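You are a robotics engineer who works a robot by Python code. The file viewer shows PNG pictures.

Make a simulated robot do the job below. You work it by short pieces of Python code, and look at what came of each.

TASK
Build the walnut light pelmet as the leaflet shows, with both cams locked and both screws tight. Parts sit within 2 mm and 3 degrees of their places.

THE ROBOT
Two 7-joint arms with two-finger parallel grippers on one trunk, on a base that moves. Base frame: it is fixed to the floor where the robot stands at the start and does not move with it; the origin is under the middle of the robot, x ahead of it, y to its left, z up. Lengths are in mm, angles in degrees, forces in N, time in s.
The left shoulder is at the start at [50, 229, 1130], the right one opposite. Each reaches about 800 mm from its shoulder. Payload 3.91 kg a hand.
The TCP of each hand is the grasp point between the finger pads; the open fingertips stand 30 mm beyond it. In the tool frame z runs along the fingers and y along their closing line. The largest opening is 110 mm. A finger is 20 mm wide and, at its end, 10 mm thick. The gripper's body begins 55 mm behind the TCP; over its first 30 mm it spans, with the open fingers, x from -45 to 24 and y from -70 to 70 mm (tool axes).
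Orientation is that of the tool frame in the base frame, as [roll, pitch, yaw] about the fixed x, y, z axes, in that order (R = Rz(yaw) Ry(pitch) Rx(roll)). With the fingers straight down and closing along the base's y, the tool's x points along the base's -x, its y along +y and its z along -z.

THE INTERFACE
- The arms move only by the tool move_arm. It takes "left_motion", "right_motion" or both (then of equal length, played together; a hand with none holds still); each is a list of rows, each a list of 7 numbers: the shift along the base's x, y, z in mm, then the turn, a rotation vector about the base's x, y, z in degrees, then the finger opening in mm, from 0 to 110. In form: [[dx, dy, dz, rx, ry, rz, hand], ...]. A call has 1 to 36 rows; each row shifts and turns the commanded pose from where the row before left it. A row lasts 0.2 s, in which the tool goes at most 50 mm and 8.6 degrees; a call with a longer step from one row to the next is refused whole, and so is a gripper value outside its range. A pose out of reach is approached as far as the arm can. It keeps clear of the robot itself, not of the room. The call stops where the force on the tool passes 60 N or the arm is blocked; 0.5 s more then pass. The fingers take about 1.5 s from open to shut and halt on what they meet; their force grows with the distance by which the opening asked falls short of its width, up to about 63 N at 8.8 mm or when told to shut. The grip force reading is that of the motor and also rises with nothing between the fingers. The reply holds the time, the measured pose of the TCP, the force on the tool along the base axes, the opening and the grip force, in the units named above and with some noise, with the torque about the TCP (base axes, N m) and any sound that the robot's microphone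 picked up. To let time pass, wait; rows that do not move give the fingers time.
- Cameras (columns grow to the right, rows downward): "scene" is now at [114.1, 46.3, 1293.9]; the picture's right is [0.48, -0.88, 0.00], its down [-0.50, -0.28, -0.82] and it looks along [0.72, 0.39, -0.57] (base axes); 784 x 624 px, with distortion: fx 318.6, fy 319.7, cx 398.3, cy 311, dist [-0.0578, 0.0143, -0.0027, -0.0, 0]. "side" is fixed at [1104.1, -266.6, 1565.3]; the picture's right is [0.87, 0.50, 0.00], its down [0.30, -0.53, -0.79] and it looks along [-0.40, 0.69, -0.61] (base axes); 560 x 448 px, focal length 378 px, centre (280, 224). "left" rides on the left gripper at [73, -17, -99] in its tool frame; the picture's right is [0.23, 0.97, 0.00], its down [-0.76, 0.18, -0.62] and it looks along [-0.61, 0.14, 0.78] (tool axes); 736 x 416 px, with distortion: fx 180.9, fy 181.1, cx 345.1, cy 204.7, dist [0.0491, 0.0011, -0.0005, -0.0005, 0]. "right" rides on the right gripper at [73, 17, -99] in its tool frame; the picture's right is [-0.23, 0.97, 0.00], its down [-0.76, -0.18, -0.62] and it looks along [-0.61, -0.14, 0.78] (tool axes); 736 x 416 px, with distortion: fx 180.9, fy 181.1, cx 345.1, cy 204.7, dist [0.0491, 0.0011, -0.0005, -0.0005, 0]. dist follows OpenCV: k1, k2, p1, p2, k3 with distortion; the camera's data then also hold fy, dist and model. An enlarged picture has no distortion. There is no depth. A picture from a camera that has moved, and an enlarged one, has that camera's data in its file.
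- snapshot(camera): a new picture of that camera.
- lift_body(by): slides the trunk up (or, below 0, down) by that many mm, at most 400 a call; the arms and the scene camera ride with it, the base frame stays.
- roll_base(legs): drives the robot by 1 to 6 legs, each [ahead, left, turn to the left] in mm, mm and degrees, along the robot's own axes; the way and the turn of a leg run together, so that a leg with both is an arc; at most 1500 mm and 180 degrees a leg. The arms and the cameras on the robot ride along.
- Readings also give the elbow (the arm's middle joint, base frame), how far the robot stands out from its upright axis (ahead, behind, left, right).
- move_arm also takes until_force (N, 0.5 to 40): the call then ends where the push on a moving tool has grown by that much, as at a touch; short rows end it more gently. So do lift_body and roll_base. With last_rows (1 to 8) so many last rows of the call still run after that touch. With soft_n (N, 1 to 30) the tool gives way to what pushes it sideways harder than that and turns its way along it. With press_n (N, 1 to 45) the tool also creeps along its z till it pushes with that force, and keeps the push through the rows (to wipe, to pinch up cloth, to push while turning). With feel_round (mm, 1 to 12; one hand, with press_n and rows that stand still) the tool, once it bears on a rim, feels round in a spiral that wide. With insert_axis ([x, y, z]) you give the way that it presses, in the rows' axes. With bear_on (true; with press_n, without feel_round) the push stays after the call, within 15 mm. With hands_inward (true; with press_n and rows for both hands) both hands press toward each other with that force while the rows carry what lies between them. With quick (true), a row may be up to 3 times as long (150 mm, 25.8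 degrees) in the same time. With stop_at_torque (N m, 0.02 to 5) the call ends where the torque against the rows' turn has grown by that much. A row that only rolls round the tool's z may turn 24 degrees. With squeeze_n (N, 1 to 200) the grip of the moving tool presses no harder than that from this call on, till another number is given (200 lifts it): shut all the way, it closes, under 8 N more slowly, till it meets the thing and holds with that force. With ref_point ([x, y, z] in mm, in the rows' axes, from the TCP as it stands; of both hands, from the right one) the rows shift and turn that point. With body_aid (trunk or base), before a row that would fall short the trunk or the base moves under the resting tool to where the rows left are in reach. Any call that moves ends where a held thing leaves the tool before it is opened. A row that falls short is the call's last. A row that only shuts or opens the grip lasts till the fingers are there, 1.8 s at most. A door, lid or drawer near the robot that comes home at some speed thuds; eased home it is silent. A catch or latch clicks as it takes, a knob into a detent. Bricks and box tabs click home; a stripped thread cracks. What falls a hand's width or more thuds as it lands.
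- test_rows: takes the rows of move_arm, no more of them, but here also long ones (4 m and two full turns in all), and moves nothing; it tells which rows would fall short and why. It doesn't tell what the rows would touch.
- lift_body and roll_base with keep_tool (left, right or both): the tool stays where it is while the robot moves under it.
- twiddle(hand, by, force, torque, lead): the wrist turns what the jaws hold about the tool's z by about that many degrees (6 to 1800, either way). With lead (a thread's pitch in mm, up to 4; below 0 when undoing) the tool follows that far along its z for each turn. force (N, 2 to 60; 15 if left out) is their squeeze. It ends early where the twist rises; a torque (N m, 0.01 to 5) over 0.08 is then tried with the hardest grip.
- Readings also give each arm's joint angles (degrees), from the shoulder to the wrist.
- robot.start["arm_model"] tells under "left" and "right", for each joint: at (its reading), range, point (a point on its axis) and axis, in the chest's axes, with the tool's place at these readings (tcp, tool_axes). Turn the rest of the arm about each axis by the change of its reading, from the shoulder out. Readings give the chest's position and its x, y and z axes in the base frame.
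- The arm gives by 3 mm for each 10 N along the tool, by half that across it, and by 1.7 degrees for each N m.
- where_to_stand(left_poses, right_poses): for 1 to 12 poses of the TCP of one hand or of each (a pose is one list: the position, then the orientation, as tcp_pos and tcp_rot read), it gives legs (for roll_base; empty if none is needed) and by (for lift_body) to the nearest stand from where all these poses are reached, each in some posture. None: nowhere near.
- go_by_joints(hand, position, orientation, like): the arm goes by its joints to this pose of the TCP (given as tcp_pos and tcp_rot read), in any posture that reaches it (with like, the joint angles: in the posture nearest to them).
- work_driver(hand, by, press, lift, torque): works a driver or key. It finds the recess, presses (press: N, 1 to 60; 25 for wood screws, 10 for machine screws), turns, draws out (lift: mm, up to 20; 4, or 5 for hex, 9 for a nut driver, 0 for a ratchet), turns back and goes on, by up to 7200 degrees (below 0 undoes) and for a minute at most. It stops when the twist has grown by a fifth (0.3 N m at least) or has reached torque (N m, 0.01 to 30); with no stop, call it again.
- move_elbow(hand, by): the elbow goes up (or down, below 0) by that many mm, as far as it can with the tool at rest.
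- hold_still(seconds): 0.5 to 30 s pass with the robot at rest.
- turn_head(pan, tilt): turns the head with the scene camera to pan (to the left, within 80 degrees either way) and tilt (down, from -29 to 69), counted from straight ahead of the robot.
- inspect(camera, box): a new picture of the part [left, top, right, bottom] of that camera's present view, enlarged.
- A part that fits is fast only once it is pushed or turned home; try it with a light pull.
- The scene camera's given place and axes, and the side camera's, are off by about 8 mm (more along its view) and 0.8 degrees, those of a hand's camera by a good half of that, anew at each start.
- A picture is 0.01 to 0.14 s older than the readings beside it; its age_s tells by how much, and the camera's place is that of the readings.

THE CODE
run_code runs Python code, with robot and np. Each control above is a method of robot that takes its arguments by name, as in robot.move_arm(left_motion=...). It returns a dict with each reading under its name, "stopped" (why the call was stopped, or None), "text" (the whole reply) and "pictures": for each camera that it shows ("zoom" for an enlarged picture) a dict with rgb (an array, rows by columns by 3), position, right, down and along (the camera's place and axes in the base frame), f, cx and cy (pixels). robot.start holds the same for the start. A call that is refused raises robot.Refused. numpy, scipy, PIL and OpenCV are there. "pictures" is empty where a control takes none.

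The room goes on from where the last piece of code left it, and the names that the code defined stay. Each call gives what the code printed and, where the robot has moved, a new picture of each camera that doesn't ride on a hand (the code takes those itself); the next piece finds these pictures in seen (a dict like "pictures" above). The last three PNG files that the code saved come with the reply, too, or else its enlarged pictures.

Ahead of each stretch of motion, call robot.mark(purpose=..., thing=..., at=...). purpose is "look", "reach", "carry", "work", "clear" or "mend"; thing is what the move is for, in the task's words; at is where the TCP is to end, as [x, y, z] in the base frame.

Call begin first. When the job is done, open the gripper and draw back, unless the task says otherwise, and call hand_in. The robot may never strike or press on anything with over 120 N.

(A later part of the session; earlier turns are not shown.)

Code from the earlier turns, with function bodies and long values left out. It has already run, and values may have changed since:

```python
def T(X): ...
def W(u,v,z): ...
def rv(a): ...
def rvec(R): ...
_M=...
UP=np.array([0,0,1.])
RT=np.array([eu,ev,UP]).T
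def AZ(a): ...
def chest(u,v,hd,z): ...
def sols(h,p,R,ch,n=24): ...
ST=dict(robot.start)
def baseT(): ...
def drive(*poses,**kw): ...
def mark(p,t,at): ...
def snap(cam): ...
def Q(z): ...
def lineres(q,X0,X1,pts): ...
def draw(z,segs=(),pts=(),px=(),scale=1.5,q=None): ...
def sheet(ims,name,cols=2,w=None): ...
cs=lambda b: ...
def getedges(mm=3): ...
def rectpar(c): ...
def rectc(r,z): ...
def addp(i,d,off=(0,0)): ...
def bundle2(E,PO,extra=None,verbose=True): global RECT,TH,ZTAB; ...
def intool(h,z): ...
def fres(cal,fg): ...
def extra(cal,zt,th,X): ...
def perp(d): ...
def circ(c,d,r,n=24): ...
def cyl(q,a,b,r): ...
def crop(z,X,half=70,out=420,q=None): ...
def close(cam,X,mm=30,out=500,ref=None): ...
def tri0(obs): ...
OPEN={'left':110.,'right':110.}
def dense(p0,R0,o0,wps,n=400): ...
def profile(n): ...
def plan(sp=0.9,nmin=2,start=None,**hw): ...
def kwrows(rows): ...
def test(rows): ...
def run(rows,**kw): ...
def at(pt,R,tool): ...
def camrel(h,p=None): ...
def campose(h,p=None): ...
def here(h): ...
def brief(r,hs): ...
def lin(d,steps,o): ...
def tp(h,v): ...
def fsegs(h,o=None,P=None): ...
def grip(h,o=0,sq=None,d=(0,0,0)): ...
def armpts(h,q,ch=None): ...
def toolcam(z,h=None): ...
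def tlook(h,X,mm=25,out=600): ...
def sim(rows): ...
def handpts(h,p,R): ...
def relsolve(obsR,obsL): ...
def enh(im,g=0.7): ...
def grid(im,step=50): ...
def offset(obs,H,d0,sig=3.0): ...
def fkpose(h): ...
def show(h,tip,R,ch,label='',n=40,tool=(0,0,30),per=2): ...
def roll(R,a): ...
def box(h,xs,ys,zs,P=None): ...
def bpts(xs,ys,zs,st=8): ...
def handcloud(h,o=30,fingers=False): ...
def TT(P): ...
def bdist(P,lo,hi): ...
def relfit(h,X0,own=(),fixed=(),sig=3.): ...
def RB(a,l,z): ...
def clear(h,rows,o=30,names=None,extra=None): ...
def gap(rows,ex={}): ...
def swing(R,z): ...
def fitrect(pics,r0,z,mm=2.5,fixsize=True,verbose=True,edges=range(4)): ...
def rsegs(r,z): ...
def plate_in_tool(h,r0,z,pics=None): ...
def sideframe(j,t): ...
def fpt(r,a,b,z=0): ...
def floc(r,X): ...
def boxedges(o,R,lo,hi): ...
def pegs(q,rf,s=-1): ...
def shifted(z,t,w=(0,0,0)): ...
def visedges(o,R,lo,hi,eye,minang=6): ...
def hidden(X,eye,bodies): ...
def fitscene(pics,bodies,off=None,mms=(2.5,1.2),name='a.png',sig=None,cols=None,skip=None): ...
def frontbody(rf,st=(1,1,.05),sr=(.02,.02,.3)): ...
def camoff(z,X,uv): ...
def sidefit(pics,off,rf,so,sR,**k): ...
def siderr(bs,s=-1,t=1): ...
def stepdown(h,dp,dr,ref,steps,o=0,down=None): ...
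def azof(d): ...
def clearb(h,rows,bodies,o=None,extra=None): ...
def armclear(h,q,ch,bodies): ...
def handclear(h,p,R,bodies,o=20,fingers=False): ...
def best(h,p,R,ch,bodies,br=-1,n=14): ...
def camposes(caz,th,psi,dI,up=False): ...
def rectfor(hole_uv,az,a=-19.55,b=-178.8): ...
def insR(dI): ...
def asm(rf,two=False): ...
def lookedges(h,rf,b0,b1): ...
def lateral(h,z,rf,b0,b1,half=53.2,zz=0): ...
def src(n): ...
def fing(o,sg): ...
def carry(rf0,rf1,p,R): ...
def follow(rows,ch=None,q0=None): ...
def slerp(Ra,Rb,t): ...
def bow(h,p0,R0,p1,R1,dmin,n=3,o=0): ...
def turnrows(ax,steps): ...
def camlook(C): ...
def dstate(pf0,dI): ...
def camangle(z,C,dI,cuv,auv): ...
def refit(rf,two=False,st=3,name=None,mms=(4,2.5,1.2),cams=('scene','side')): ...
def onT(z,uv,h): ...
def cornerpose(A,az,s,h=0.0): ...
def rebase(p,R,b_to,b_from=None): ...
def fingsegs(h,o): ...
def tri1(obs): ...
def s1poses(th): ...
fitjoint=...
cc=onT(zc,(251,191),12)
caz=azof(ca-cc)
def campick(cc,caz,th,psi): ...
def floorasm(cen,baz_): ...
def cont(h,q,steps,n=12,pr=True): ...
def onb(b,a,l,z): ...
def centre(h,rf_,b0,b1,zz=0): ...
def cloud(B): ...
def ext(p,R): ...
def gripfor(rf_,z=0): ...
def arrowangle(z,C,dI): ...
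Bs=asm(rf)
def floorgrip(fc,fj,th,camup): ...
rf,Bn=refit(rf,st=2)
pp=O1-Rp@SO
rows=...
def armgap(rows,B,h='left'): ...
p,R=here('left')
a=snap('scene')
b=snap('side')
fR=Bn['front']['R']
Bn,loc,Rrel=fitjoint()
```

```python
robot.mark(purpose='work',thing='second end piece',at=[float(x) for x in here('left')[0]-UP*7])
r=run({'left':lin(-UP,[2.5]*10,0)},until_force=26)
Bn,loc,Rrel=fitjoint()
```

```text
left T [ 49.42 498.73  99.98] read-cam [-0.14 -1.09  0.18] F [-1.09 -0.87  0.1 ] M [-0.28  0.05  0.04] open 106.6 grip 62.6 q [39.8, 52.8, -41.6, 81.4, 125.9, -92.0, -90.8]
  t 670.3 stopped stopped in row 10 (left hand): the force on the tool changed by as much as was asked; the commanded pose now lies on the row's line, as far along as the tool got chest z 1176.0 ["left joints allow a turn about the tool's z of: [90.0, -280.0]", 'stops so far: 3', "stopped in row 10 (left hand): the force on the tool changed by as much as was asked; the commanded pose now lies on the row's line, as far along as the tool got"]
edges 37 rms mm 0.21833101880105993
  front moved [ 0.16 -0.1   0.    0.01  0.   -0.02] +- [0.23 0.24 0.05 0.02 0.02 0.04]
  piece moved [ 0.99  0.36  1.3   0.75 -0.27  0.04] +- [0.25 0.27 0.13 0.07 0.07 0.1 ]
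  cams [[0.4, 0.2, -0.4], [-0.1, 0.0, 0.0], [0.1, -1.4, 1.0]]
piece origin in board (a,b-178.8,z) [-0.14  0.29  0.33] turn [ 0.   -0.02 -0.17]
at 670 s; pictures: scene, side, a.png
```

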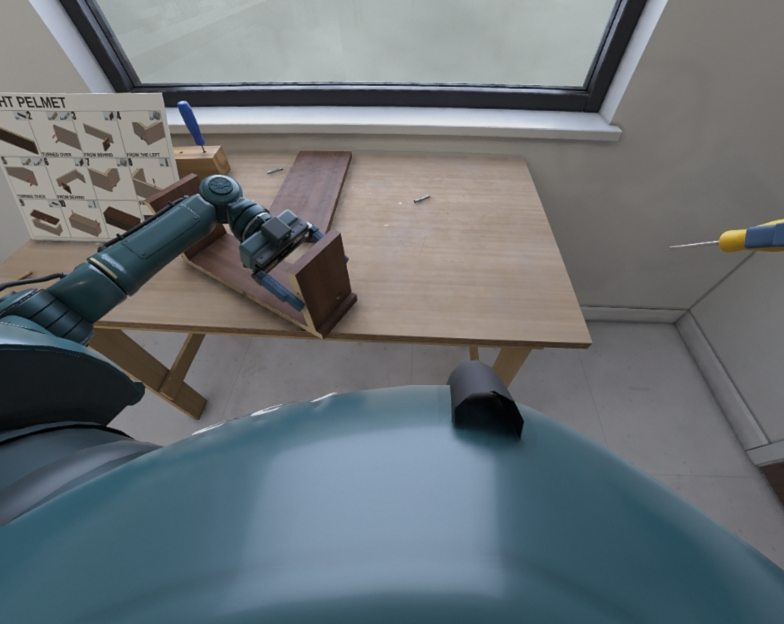

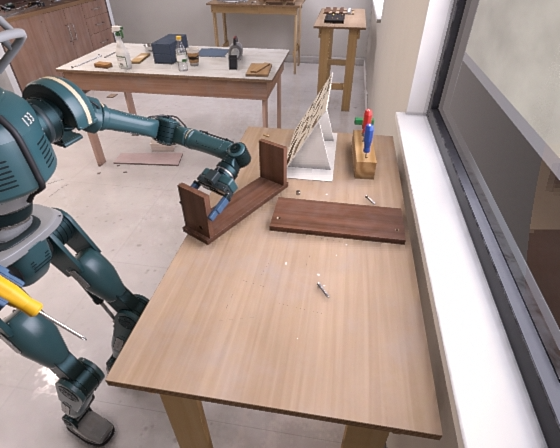

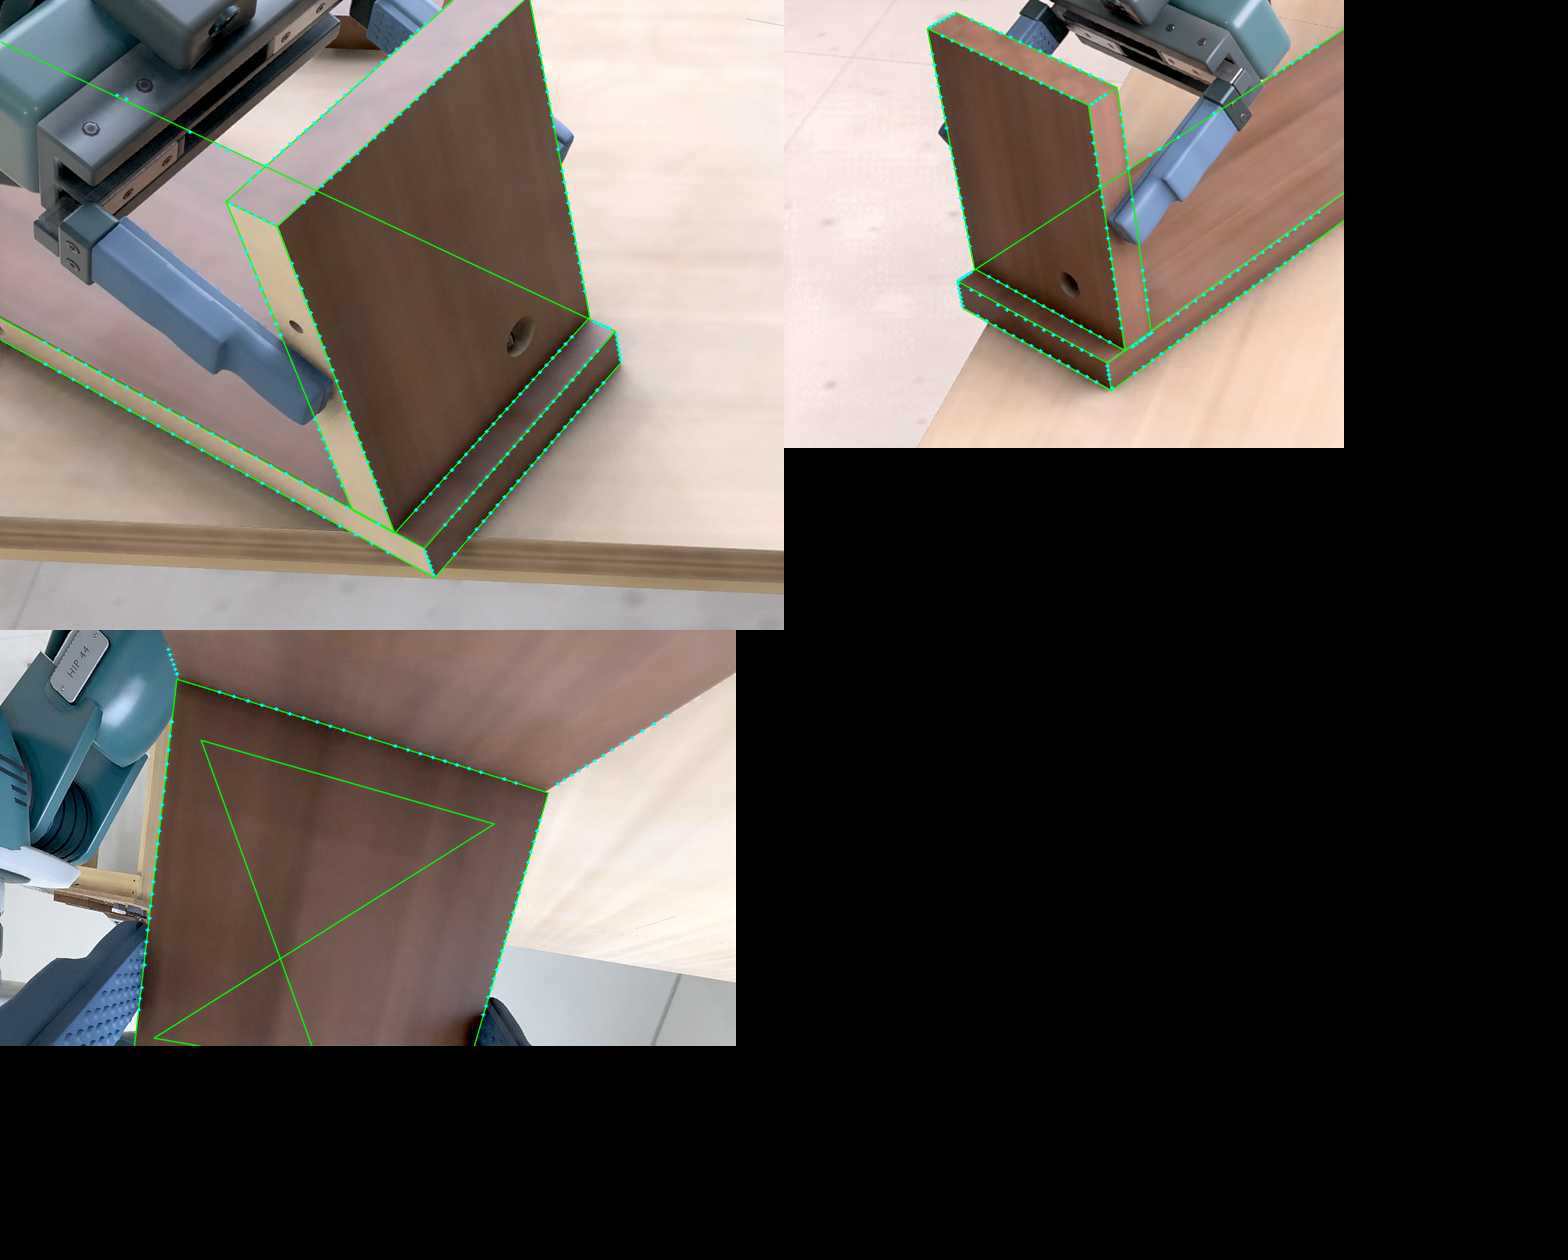

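```python
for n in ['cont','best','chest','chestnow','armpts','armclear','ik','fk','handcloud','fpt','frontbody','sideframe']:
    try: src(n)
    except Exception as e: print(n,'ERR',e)
rf[:2]=T(Bn['front']['o'])[:2]; rf[2]=np.radians(azof(Bn['front']['R'][:,0])); print(rf,np.degrees(rf[2]))
CH=fpt(rf,-19.6,187.6,24.1); dI=AZ(np.degrees(rf[2])-90)
zs=[close(c,CH,20,500) for c in('scene','side')]+[close(c,cc,20,500) for c in('side','scene')]
sheet([enh(draw(z,segs=circ(CH,dI,7.6) if i<2 else circ(cc,UP,7.5),scale=1)) for i,z in enumerate(zs)],'a.png',4)
print(T(CH),T(cc),caz if 'caz' in globals() else None)
```

```text
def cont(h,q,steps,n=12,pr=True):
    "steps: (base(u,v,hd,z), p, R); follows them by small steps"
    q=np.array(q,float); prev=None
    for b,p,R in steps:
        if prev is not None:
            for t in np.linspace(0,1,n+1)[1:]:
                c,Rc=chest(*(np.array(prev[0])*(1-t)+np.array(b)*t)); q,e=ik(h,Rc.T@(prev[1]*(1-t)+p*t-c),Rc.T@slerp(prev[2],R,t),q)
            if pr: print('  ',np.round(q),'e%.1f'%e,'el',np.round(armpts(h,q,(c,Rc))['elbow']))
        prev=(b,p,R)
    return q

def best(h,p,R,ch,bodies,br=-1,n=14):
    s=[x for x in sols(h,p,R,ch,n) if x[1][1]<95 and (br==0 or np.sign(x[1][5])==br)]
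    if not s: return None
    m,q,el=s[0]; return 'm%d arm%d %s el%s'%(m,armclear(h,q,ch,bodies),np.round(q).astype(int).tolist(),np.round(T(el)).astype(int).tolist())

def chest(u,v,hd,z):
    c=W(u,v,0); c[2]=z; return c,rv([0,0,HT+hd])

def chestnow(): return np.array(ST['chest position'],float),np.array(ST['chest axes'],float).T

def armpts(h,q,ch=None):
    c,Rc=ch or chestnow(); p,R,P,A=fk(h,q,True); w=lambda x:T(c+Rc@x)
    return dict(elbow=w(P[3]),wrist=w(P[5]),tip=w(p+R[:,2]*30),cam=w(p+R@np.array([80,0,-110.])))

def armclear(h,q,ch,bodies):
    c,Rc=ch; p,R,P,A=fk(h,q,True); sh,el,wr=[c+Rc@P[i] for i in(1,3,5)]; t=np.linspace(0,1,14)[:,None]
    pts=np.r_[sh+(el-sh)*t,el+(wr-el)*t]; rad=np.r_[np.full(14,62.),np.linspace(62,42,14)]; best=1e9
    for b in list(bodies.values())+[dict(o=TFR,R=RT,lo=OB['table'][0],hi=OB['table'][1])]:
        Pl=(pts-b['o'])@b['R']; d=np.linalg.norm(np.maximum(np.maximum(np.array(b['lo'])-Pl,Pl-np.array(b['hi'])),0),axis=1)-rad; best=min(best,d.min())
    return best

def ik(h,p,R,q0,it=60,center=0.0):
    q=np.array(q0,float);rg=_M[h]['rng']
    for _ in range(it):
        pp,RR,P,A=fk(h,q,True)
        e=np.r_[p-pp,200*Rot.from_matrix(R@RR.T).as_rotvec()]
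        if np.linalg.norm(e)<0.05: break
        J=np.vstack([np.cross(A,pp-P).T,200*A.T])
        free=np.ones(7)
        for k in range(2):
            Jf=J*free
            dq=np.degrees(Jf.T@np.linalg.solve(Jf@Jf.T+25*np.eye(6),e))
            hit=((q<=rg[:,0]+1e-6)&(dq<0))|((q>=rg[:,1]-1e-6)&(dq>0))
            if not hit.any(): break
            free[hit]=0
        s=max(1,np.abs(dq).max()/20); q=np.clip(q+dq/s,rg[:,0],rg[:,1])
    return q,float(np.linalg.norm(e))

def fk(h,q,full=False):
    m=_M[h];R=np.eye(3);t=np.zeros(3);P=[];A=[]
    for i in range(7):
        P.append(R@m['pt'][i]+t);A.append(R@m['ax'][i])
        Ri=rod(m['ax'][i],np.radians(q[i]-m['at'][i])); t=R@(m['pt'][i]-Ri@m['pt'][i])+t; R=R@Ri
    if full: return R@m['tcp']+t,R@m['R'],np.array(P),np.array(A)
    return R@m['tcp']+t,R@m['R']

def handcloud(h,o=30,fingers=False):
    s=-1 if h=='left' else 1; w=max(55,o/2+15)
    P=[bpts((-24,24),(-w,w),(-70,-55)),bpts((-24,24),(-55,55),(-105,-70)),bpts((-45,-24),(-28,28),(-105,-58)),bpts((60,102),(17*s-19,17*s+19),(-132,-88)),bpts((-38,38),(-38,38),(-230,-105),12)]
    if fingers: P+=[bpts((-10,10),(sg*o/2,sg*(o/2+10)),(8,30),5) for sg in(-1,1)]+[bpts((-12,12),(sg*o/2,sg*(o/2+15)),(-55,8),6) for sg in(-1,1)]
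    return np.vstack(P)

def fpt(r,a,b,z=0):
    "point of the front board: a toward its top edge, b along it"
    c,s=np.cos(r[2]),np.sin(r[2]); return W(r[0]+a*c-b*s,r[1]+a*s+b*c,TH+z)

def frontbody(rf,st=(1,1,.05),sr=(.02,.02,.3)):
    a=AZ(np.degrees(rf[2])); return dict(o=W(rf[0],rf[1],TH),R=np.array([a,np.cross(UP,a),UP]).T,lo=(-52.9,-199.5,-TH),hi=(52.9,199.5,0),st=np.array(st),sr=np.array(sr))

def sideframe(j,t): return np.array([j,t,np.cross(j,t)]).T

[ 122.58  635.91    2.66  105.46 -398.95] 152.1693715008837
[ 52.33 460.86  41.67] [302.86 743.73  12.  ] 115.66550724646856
at 670 s; pictures: a.png
```

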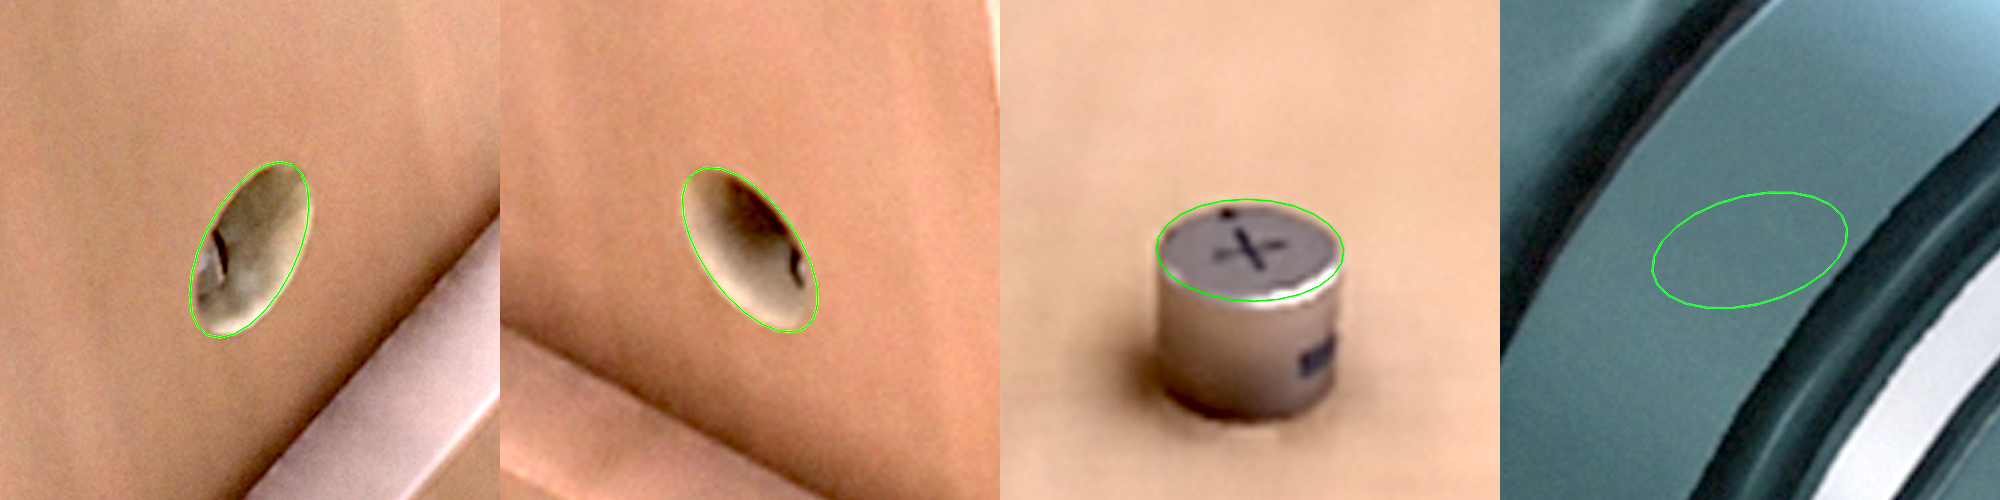

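```python
Bs=dict(asm(rf,True),top=Bs['top'])
pc0,Rc0,pc1,Rc1,cl=campick(cc,caz,18,10)
print(T(pc0),T(pc1),cl,Rc0[:,2]@RT,Rc1[:,2]@RT,Rc1[:,0]@RT)
p,R=here('left'); q=ST['left_joint angles']; b0=baseT(); zc=ST['chest position'][2]
bP=(-222,380,12)
pb=p-R[:,2]*55
pre=rebase(pc0+UP*175,Rc0,bP); print('pre',T(pre[0]))
OPEN['left']=110
rowsA=plan(left=[(pb,R,110),(pb+UP*40-R[:,2]*10,R,110)])
rowsB=plan(left=[(pb,R,110),(pb+UP*110,slerp(R,pre[1],0.2),110),(pre[0],pre[1],40)])
OPEN['left']=0
print(len(rowsB['left'])); clearb('left',rowsB,Bs); armgap(rowsB,Bs); follow(rowsB)
q1=cont('left',q,[((*b0,zc),p,R),((*b0,zc),pb,R),((*b0,zc),pb+UP*110,slerp(R,pre[1],0.2)),((*b0,zc),*pre),((*bP,zc),pc0+UP*175,Rc0),((*bP,zc),pc0,Rc0)])
print('arm',armclear('left',q1,chest(*bP,zc),Bs),'hand',handclear('left',pc0,Rc0,Bs,30))
bI=(-450,120,18)
print(best('left',pc1,Rc1,chest(*bI,zc),Bs))
```

```text
[305.06 740.67  37.62] [ 36.99 433.2   45.37] [ 4.34  0.   25.53] [-0.18  0.25 -0.95] [ 0.49  0.82 -0.3 ] [-0.    0.35  0.94]
pre [206.61 477.03 212.62]
24
s0 s11 s28 s23 s31 s45 s56 s60 s58 s56 s55 s53 s52 s51 s51 s51 s53 s56 s61 s67 s75 s83 s88 s89
arm [109, 90, 85, 107, 129, 150, 172, 189, 203, 210, 210, 208, 205, 200, 194, 188, 182, 175, 170, 164, 159, 215, 220, 220]
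   left [ 41.  53. -41.  80. 126. -93. -91.] 0.0 el [-147.  765.  195.]
   left [  58.   50.  -44.   70.  126. -115.  -98.] 0.0 el [-103.  746.  237.]
   left [ 101.   42. -110.   57.  147. -115. -138.] 0.0 el [-56. 702. 376.]
   left [ 108.   26. -131.   47.  146. -115. -172.] 3.9 el [-33. 625. 413.]
   left [  98.   31.  -95.   61.  107. -115. -172.] 43.4 el [-31. 646. 373.]
   left [  92.   31.  -83.   76.   85. -115. -172.] 98.5 el [-29. 645. 350.]
   left [  92.   55.  -83.   79.   85. -114. -172.] 256.2 el [-92. 758. 346.]
   [  46.   53.  -41.   72.  127. -101.  -93.] e0.0 el [-139.  763.  208.]
   [  79.   52.  -71.   67.  137. -115. -109.] e0.0 el [-89. 748. 303.]
   [  93.   54.  -83.   78.   85. -113. -172.] e261.4 el [-95. 757. 347.]
   [  93.   55.  -83.   78.   85. -114. -172.] e260.2 el [-79. 891. 347.]
   [ 121.   36. -147.   80.   91.  -71. -172.] e261.3 el [-32. 831. 453.]
arm 119.8327277767315 hand 25.015709706028705
m13 arm75 [45, 14, -72, 83, -25, -102, -74] el[-282, 476, 124]
at 670 s; pictures: none, as the robot has not moved
```

```python
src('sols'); print(_M['left']['rng'])
for nm,(P_,R_,b) in dict(pick=(pc0,Rc0,bP),pre=(pc0+UP*175,Rc0,bP),ins=(pc1,Rc1,bI)).items():
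    print(nm)
    for m,qq,el in sols('left',P_,R_,chest(*b,zc),24)[:7]:
        print('   m%d'%m,np.round(qq),np.round(T(el)),round(armclear('left',qq,chest(*b,zc),Bs)))
```

```text
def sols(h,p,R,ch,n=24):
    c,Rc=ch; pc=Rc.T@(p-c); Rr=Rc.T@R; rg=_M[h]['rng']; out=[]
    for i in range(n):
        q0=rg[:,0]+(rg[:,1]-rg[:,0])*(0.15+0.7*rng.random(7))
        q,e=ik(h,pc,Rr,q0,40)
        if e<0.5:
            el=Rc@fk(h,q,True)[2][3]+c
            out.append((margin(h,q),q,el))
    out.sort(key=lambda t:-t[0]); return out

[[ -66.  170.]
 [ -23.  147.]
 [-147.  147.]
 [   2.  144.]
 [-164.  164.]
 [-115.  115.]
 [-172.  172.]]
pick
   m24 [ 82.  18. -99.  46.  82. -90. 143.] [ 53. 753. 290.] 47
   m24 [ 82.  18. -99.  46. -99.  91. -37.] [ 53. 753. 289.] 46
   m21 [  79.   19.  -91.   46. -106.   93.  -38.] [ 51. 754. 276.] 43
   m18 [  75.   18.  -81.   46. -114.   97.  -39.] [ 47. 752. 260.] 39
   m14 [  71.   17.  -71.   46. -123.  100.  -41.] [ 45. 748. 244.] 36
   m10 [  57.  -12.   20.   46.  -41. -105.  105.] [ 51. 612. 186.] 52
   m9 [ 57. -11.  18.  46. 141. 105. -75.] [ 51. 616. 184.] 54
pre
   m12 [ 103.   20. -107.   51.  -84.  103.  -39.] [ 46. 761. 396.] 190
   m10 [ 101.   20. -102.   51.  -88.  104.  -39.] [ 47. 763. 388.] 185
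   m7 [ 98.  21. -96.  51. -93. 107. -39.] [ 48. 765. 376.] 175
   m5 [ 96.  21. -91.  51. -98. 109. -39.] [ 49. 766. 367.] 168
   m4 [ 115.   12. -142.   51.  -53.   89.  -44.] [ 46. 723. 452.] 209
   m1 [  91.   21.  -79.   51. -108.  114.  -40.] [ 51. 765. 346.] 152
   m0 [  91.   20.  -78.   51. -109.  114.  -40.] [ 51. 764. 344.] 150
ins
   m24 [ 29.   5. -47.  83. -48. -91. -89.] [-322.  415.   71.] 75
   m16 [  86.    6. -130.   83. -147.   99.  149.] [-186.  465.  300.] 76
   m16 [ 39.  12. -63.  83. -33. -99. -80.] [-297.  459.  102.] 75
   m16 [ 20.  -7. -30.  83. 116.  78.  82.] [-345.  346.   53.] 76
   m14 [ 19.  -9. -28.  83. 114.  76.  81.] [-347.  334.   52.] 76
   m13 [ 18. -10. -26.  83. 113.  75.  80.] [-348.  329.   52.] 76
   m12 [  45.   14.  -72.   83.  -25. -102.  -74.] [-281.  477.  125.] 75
at 670 s; pictures: none, as the robot has not moved
```

```python
def campick2(cc,caz,th,psi,dep=6,off=3):
    Rc0,Rc1=camposes(caz,th,psi,dI,True); pc0=at(cc-UP*dep-AZ(caz+psi)*off,Rc0,(-10,0,30)); cl=Rc0.T@(cc-pc0)
    return pc0,Rc0,at(CH-dI*6,Rc1,cl),Rc1,cl
for th in(20,25,30,35):
  for psi in(-15,0,15):
    a=campick2(cc,caz,th,psi); 
    print(th,psi,'pick',round(handclear('left',a[0],a[1],Bs,30)),'ins',round(handclear('left',a[2],a[3],Bs,16)),round(handclear('left',a[2]+dI*6,a[3],Bs,0)),'|',best('left',a[0],a[1],chest(*bP,zc),Bs),'|',best('left',a[2],a[3],chest(*bI,zc),Bs))
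```

```text
20 -15 pick 3 ins -6 -8 | m17 arm64 [95, 17, -130, 58, 99, -73, -52] el[57, 752, 350] | m20 arm70 [30, -3, -41, 76, -54, -94, 65] el[-307, 378, 74]
20 0 pick -5 ins -12 -13 | m25 arm49 [82, 19, -100, 50, 79, -90, -43] el[52, 757, 291] | m20 arm77 [31, 4, -48, 81, -45, -94, 81] el[-311, 412, 77]
20 15 pick -4 ins -11 -14 | m19 arm44 [78, 16, -91, 41, 74, -95, -35] el[57, 740, 274] | m21 arm82 [22, -2, -35, 85, -56, -81, 87] el[-344, 372, 54]
25 -15 pick 3 ins -3 -6 | m25 arm55 [82, 20, -100, 57, 71, -90, -52] el[48, 763, 289] | m17 arm85 [87, 3, -129, 77, 47, -98, 122] el[-179, 450, 309]
25 0 pick 1 ins -7 -7 | m10 arm44 [68, 14, -64, 46, 41, -105, -51] el[47, 728, 227] | m20 arm93 [30, 2, -43, 83, -43, -94, 76] el[-312, 403, 74]
25 15 pick 1 ins -1 -1 | m17 arm52 [78, 10, -93, 32, 72, -98, -38] el[68, 712, 273] | m18 arm98 [20, -4, -30, 88, -54, -79, 81] el[-346, 359, 52]
30 -15 pick 7 ins -1 -1 | m22 arm61 [81, 18, -101, 55, 67, -93, -51] el[54, 750, 284] | m9 arm100 [40, 3, -51, 77, -30, -105, 69] el[-276, 420, 105]
30 0 pick 8 ins 7 7 | m22 arm66 [83, 11, -110, 41, 81, -93, -44] el[70, 716, 294] | m20 arm108 [27, -3, -34, 85, -45, -92, 69] el[-316, 377, 69]
30 15 pick 14 ins 12 11 | m16 arm70 [81, 1, -114, 18, 89, -96, -43] el[80, 667, 278] | m15 arm113 [46, 19, -68, 91, -13, -99, 107] el[-289, 499, 133]
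35 -15 pick 16 ins 12 12 | m16 arm64 [76, 15, -93, 53, 55, -99, -52] el[55, 737, 262] | m12 arm111 [36, -3, -39, 77, -38, -103, 61] el[-281, 387, 94]
35 0 pick 20 ins 21 21 | m14 arm69 [77, 7, -94, 35, 61, -100, -47] el[70, 697, 264] | m17 arm122 [32, 1, -39, 86, -34, -97, 71] el[-303, 403, 80]
35 15 pick 28 ins 26 25 | None | m16 arm116 [55, 23, -77, 93, 2, -99, 114] el[-274, 524, 169]
at 670 s; pictures: none, as the robot has not moved
```

```python
def spinpath(R0,R1,ts,extra=0):
    "orientations from R0 to R1: z swings the short way, roll about z takes the long way if extra=+-360"
    Rs=swing(R0,R1[:,2]); a=rvec(Rs.T@R1)[2]+extra; sw=rvec(Rs@R0.T)
    return [roll(rv(sw*t0)@R0,a*t1) for t0,t1 in ts],a
def sweep(h,q,b0,b1,p,R,B,o=30,n=8):
    "clearances of a hand that rides along on a drive"
    out=[]
    for t in np.linspace(0,1,n):
        b=np.array(b0)*(1-t)+np.array(b1)*t; pp_,RR=rebase(p,R,b0,b); P=pp_+handcloud(h,o,True)@RR.T
        out.append((round(armclear(h,q,chest(*b,zc),B)),round(handclear(h,pp_,RR,B,o,True))))
    print('sweep arm,hand',out)
pre=rebase(pc0+UP*95,Rc0,bP)
for ex in(-360,360):
    print(spinpath(R,pre[1],[(0,0)],ex)[1])
Rs,a=spinpath(R,pre[1],[(0.25,0.02),(0.55,0.25),(0.85,0.6),(1,1)],360 if spinpath(R,pre[1],[(0,0)])[1]<0 else -360)
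pb=p-R[:,2]*50
wps=[(pb,R,110),(W(105,575,175),Rs[0],110),(W(150,540,195),Rs[1],80),(W(190,500,175),Rs[2],50),(pre[0],Rs[3],36)]
OPEN['left']=110; rowsB=plan(left=wps); OPEN['left']=0
print(a,len(rowsB['left']),T(pb),T(pre[0])); clearb('left',rowsB,Bs); armgap(rowsB,Bs); follow(rowsB); t=test(rowsB)
```

```text
-230.30090874550706
489.69909125449294
-230.30090874550706 39 [ 70.55 538.3  122.07] [206.61 477.03 132.62]
s0 s11 s40 s59 s72 s73 s69 s65 s61 s58 s55 s52 s49 s47 s46 s47 s47 s50 s54 s60 s67 s74 s81 s88 s93 s96 s93 s90 s86 s82 s79 s73 s70 s68 s69 s71 s71 s70 s70
arm [109, 90, 87, 109, 128, 141, 150, 158, 166, 173, 178, 175, 172, 169, 167, 164, 161, 158, 154, 150, 146, 142, 139, 135, 131, 128, 124, 120, 117, 113, 110, 106, 102, 98, 94, 90, 87, 85, 84]
   left [ 41.  53. -41.  80. 126. -93. -91.] 0.0 el [-147.  765.  195.]
   left [  67.   51.  -50.   71.  106. -109.  -62.] 0.0 el [-93. 747. 267.]
   left [  78.   42.  -60.   68.   92. -110.  -14.] 0.0 el [-58. 705. 294.]
   left [  81.   35.  -66.   66.   80. -110.   35.] 0.0 el [-39. 669. 302.]
   left [  81.   28.  -69.   61.   71. -110.   83.] 0.0 el [-28. 634. 298.]
   left [  79.   23.  -69.   56.   62. -111.  131.] 0.0 el [-23. 604. 286.]
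   left [  79.   21.  -69.   54.   60. -111.  141.] 0.0 el [-22. 595. 284.]
test(39 rows): every row is in reach
at 670 s; pictures: scene, side
```

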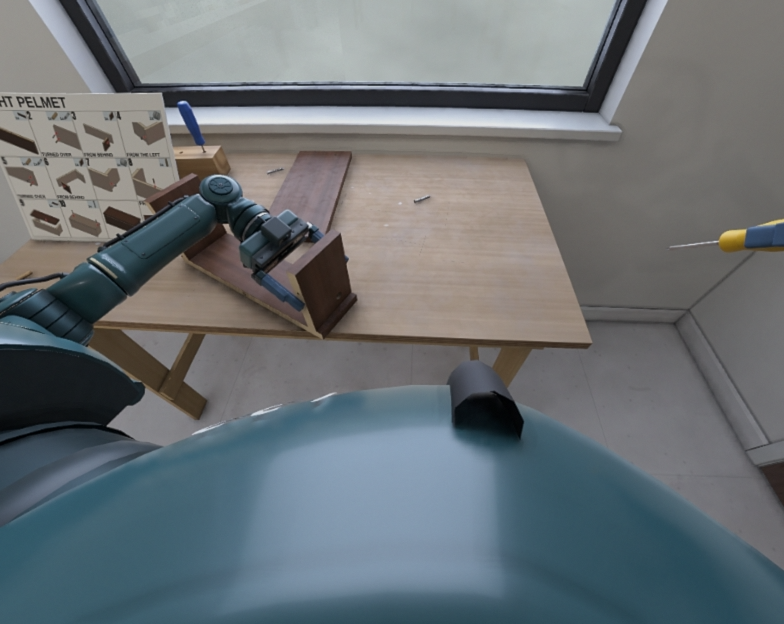

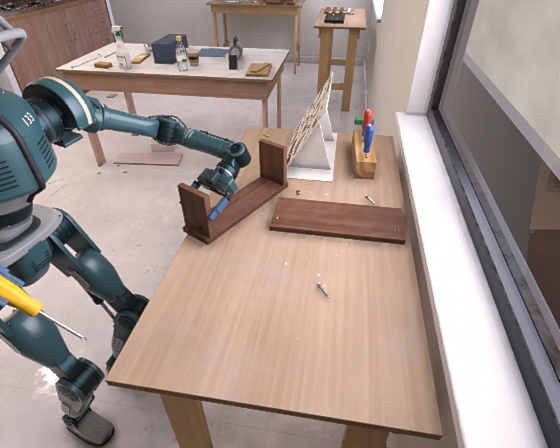

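```python
mark('clear','second end piece',pb)
r=grip('left',110)
print(np.round(rowsB['left'][:,6]))
if r['left_opening']>109:
    p,R=here('left'); pb=p-R[:,2]*50; wps[0]=(pb,R,110)
    rowsB=plan(left=wps); rowsB['left'][:12,6]=110
    r=run({'left':rowsB['left'][:5]},until_force=4) if False else None
    mark('reach','second cam',pre[0])
    rowsB=plan(sp=0.98,left=wps); rowsB['left'][:12,6]=110; print(len(rowsB['left']))
    r=run(rowsB)
    sweep('left',ST['left_joint angles'],baseT(),bP,*here('left'),Bs,36)
```

```text
left T [ 49.66 499.92  99.84] read-cam [-0.09 -2.07 -1.29] F [0.45 0.9  0.6 ] M [ 0.02  0.   -0.02] open 109.9 grip 0.0 q [39.9, 52.9, -41.8, 81.6, 125.3, -91.8, -90.5]
  t 671.1 stopped None chest z 1176.4 ['left_mean force: [0.02, -0.54, -0.02]', 'right_mean force: [-0.02, -0.18, -0.89]', "left joints allow a turn about the tool's z of: [90.0, -280.0]", 'stops so far: 3']
[110. 110. 110. 110. 110. 106. 102.  98.  95.  91.  87.  83.  80.  77.  75.  72.  69.  67.  64.  62.  59.  57.  54.  51.  49.  48.  47.  46.  45.  44.  43.
  42.  41.  40.  39.  38.  37.  36.  36.]
36
  left T [205.91 475.85 130.48] read-cam [-0.04 -1.41  2.97] F [-0.06 -1.26 -0.2 ] M [0.01 0.01 0.  ] open 36.8 grip 0.0 q [82.7, 22.0, -79.0, 53.6, 69.1, -107.1, 142.8]
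  t 678.8 stopped None chest z 1176.6 ["left joints allow a turn about the tool's z of: [310.0, -30.0]", 'stops so far: 3']
sweep arm,hand [(99, 69), (115, 81), (134, 81), (153, 81), (153, 81), (133, 80), (117, 55), (104, 32)]
at 679 s; pictures: scene, side
```

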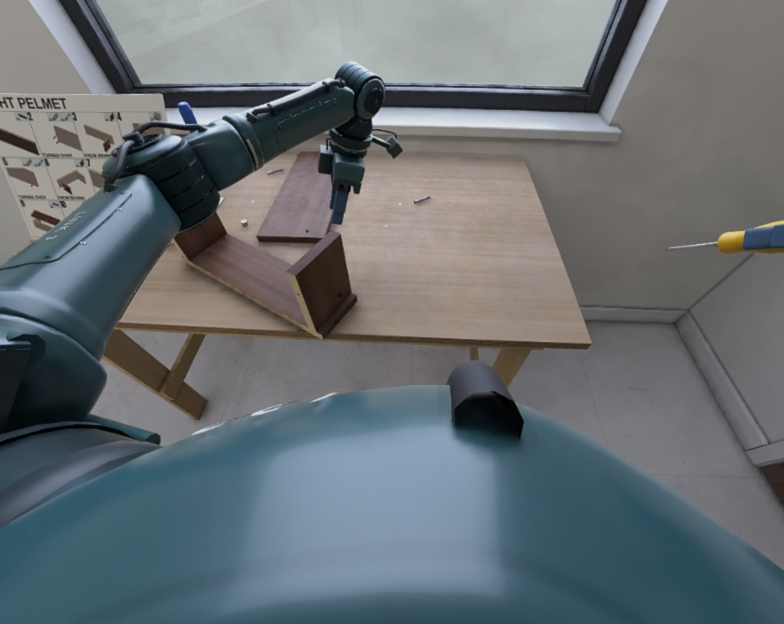

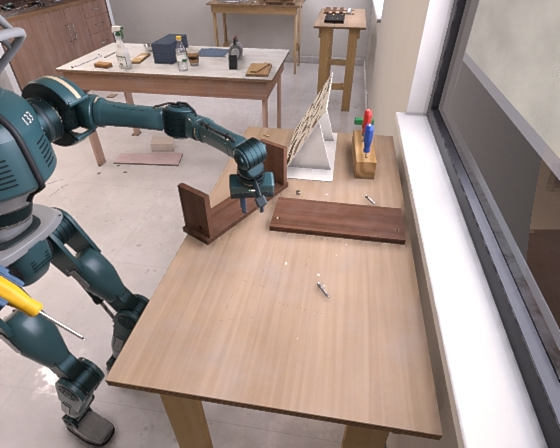

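```python
mark('reach','second cam',pc0)
r=drive((-222,375,10))
p,R=here('left'); print(T(p),T(pc0),handclear('left',p,R,Bs,36,True))
zs=[close(c,cc,22,600) for c in('left','side','scene')]
sheet([enh(draw(z,segs=circ(cc,UP,7.5)+[(cc,cc+AZ(caz)*7.5)],scale=1)) for z in zs],'a.png',3)
```

```text
drive [[195.  39.  20.]] -> [-222.81  375.98    9.83] None
[315.18 714.4  132.04] [305.06 740.67  37.62] 56.918861628632094
at 681 s; pictures: scene, side, a.png
```

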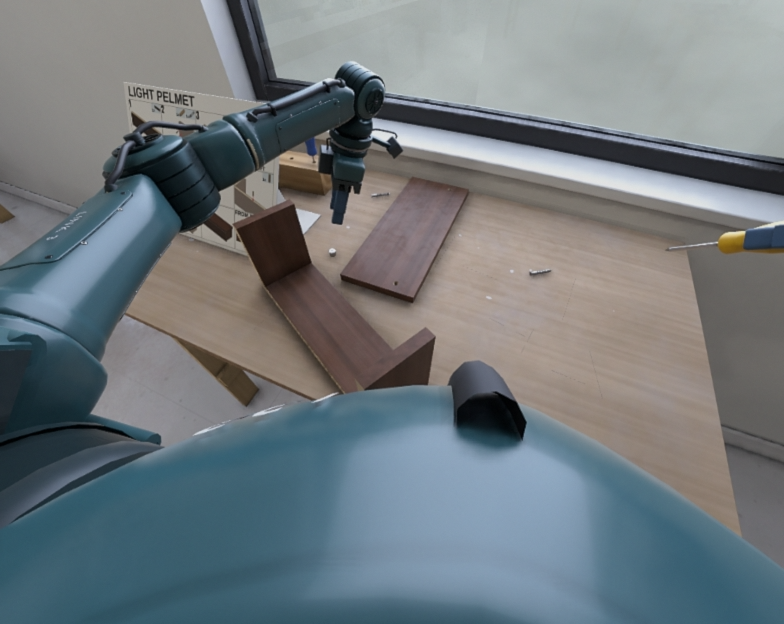

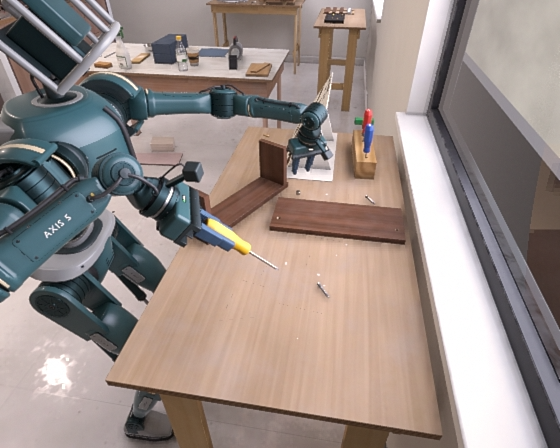

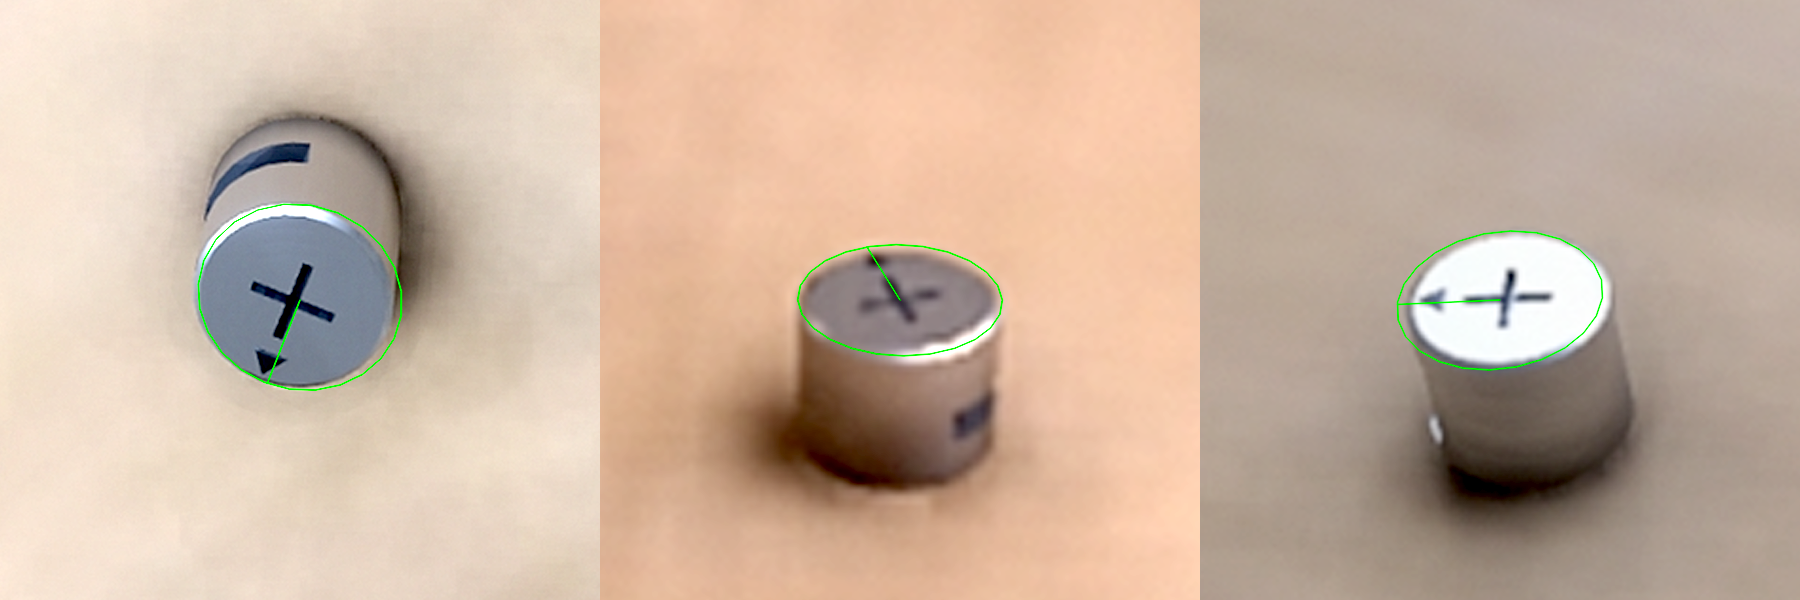

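```python
rows=plan(sp=0.7,left=[(pc0+UP*45+AZ(-55)*8,Rc0,30),(pc0+UP*12,Rc0,30)]); clearb('left',rows,Bs); armgap(rows,Bs)
r=run(rows)
zs=[close(c,cc+UP*4,28,600) for c in('left','side','scene')]
sheet([enh(draw(z,segs=circ(cc,UP,7.5)+fingsegs('left',30),scale=1)) for z in zs],'a.png',3)
```

```text
s55 s48 s34 s29 t22 t18
arm [106, 95, 75, 59, 49, 46]
  left T [305.49 741.62  48.25] read-cam [-1.32 -0.27  0.9 ] F [ 0.17 -0.39  0.5 ] M [-0.02 -0.02 -0.01] open 31.0 grip 0.0 q [74.6, 24.1, -79.2, 51.7, 65.6, -99.0, 142.2]
  t 682.1 stopped None chest z 1177.1 ["left joints allow a turn about the tool's z of: [310.0, -30.0]", 'stops so far: 3']
at 682 s; pictures: scene, side, a.png
```

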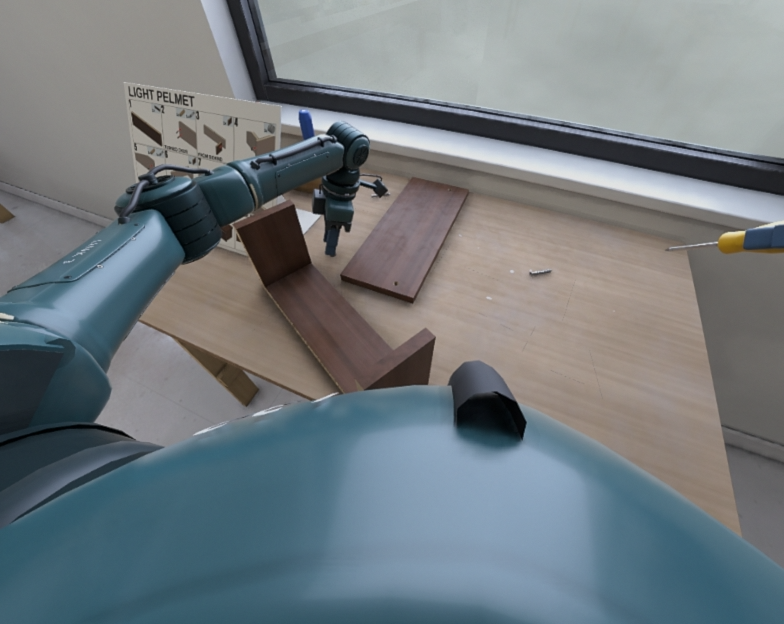

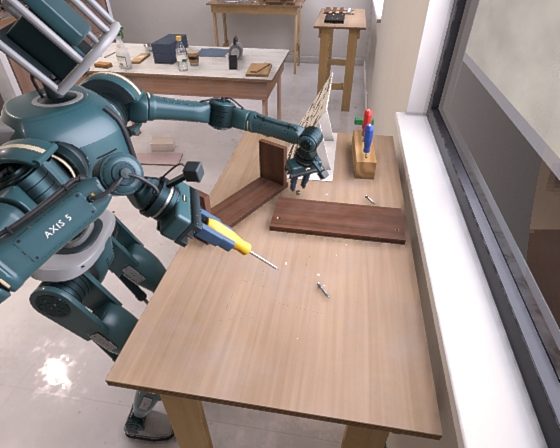

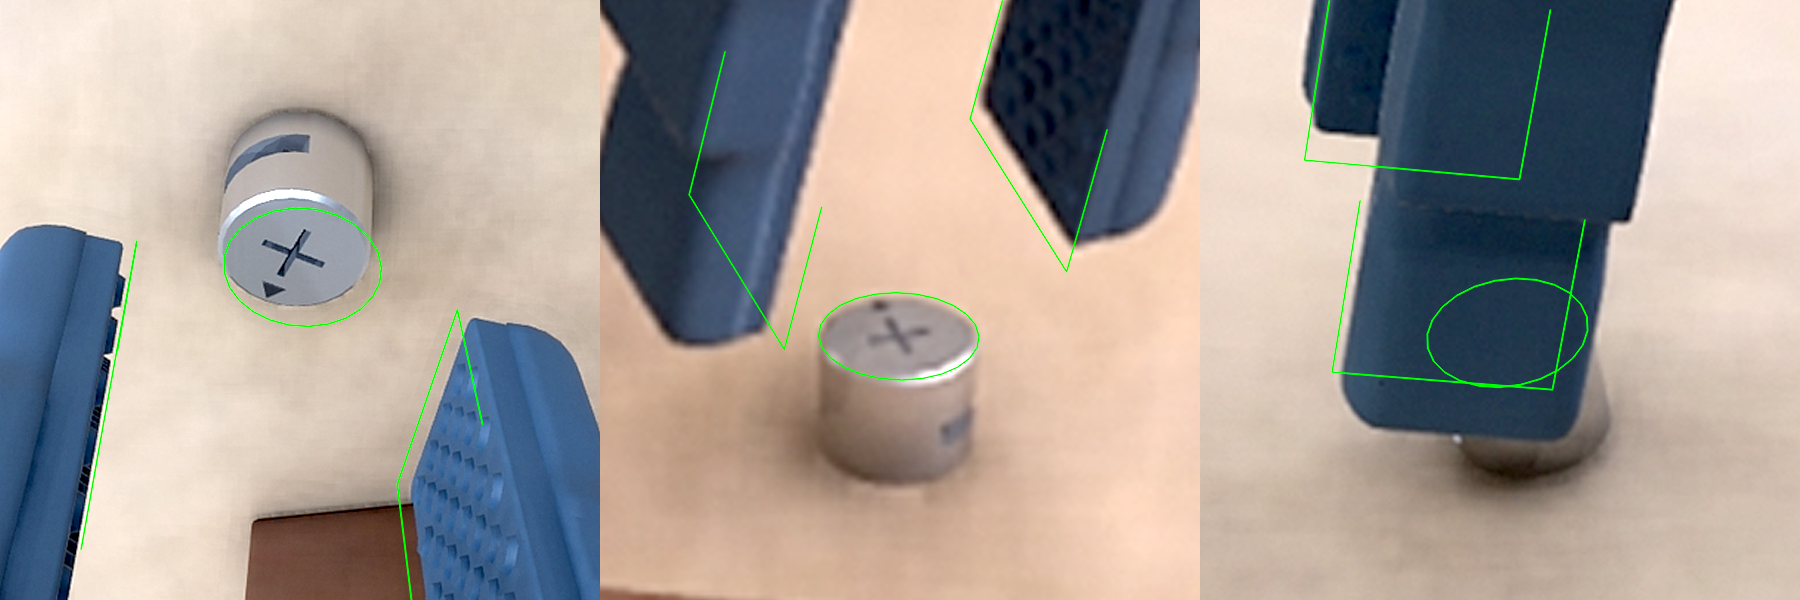

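```python
r=run({'left':lin(-UP,[4,5,3.3],24)})
r=grip('left',0,sq=30)
zs=[close(c,cc,22,600) for c in('left','side')]
if 12<r['left_opening']<16.5:
    mark('carry','second cam',pc1)
    p,R=here('left'); rows=plan(sp=0.8,left=[(p+UP*30,R,0),(p+UP*100+AZ(-55)*25,R,0)]); clearb('left',rows,Bs,o=15); r=run(rows)
    z,q=tlook('left',cl,22,600)
    c0=np.array(cl); ax=Rc0.T@-UP
    sheet([enh(zs[0]['rgb']),enh(zs[1]['rgb']),enh(draw(z,segs=cyl(q,c0,c0+ax*12,7.5),q=q,scale=1))],'a.png',3)
```

```text
left T [306.08 740.43  37.2 ] read-cam [ 0.26 -0.67  0.65] F [-0.41  0.05  0.9 ] M [ 0.01 -0.04 -0.04] open 23.9 grip 0.0 q [73.6, 23.0, -79.4, 49.8, 64.9, -97.8, 142.0]
  t 683.0 stopped None chest z 1177.1 ["left joints allow a turn about the tool's z of: [310.0, -30.0]", 'stops so far: 3']
  left T [306.1  740.47  37.22] read-cam [ 0.28 -0.62  0.63] F [-0.3   0.33 -0.1 ] M [ 0.05 -0.02 -0.03] open 12.9 grip 30.7 q [73.6, 23.0, -79.4, 49.8, 64.8, -97.7, 142.0]
  t 684.2 stopped None chest z 1177.1 ['left_mean force: [-0.11, 0.03, 0.26]', 'right_mean force: [-0.04, 0.26, -0.54]', "left joints allow a turn about the tool's z of: [310.0, -30.0]", 'stops so far: 3']
t11 s26 s35 s51 s56 s58
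  left T [321.   721.54 136.45] read-cam [-0.9  -1.37  0.7 ] F [ 0.08 -0.35  0.2 ] M [-0.02 -0.06 -0.02] open 12.9 grip 30.9 q [83.0, 20.9, -77.8, 50.4, 67.9, -108.0, 142.3]
  t 686.0 stopped None chest z 1176.6 ["left joints allow a turn about the tool's z of: [310.0, -30.0]", 'stops so far: 3']
at 686 s; pictures: scene, side, a.png
```

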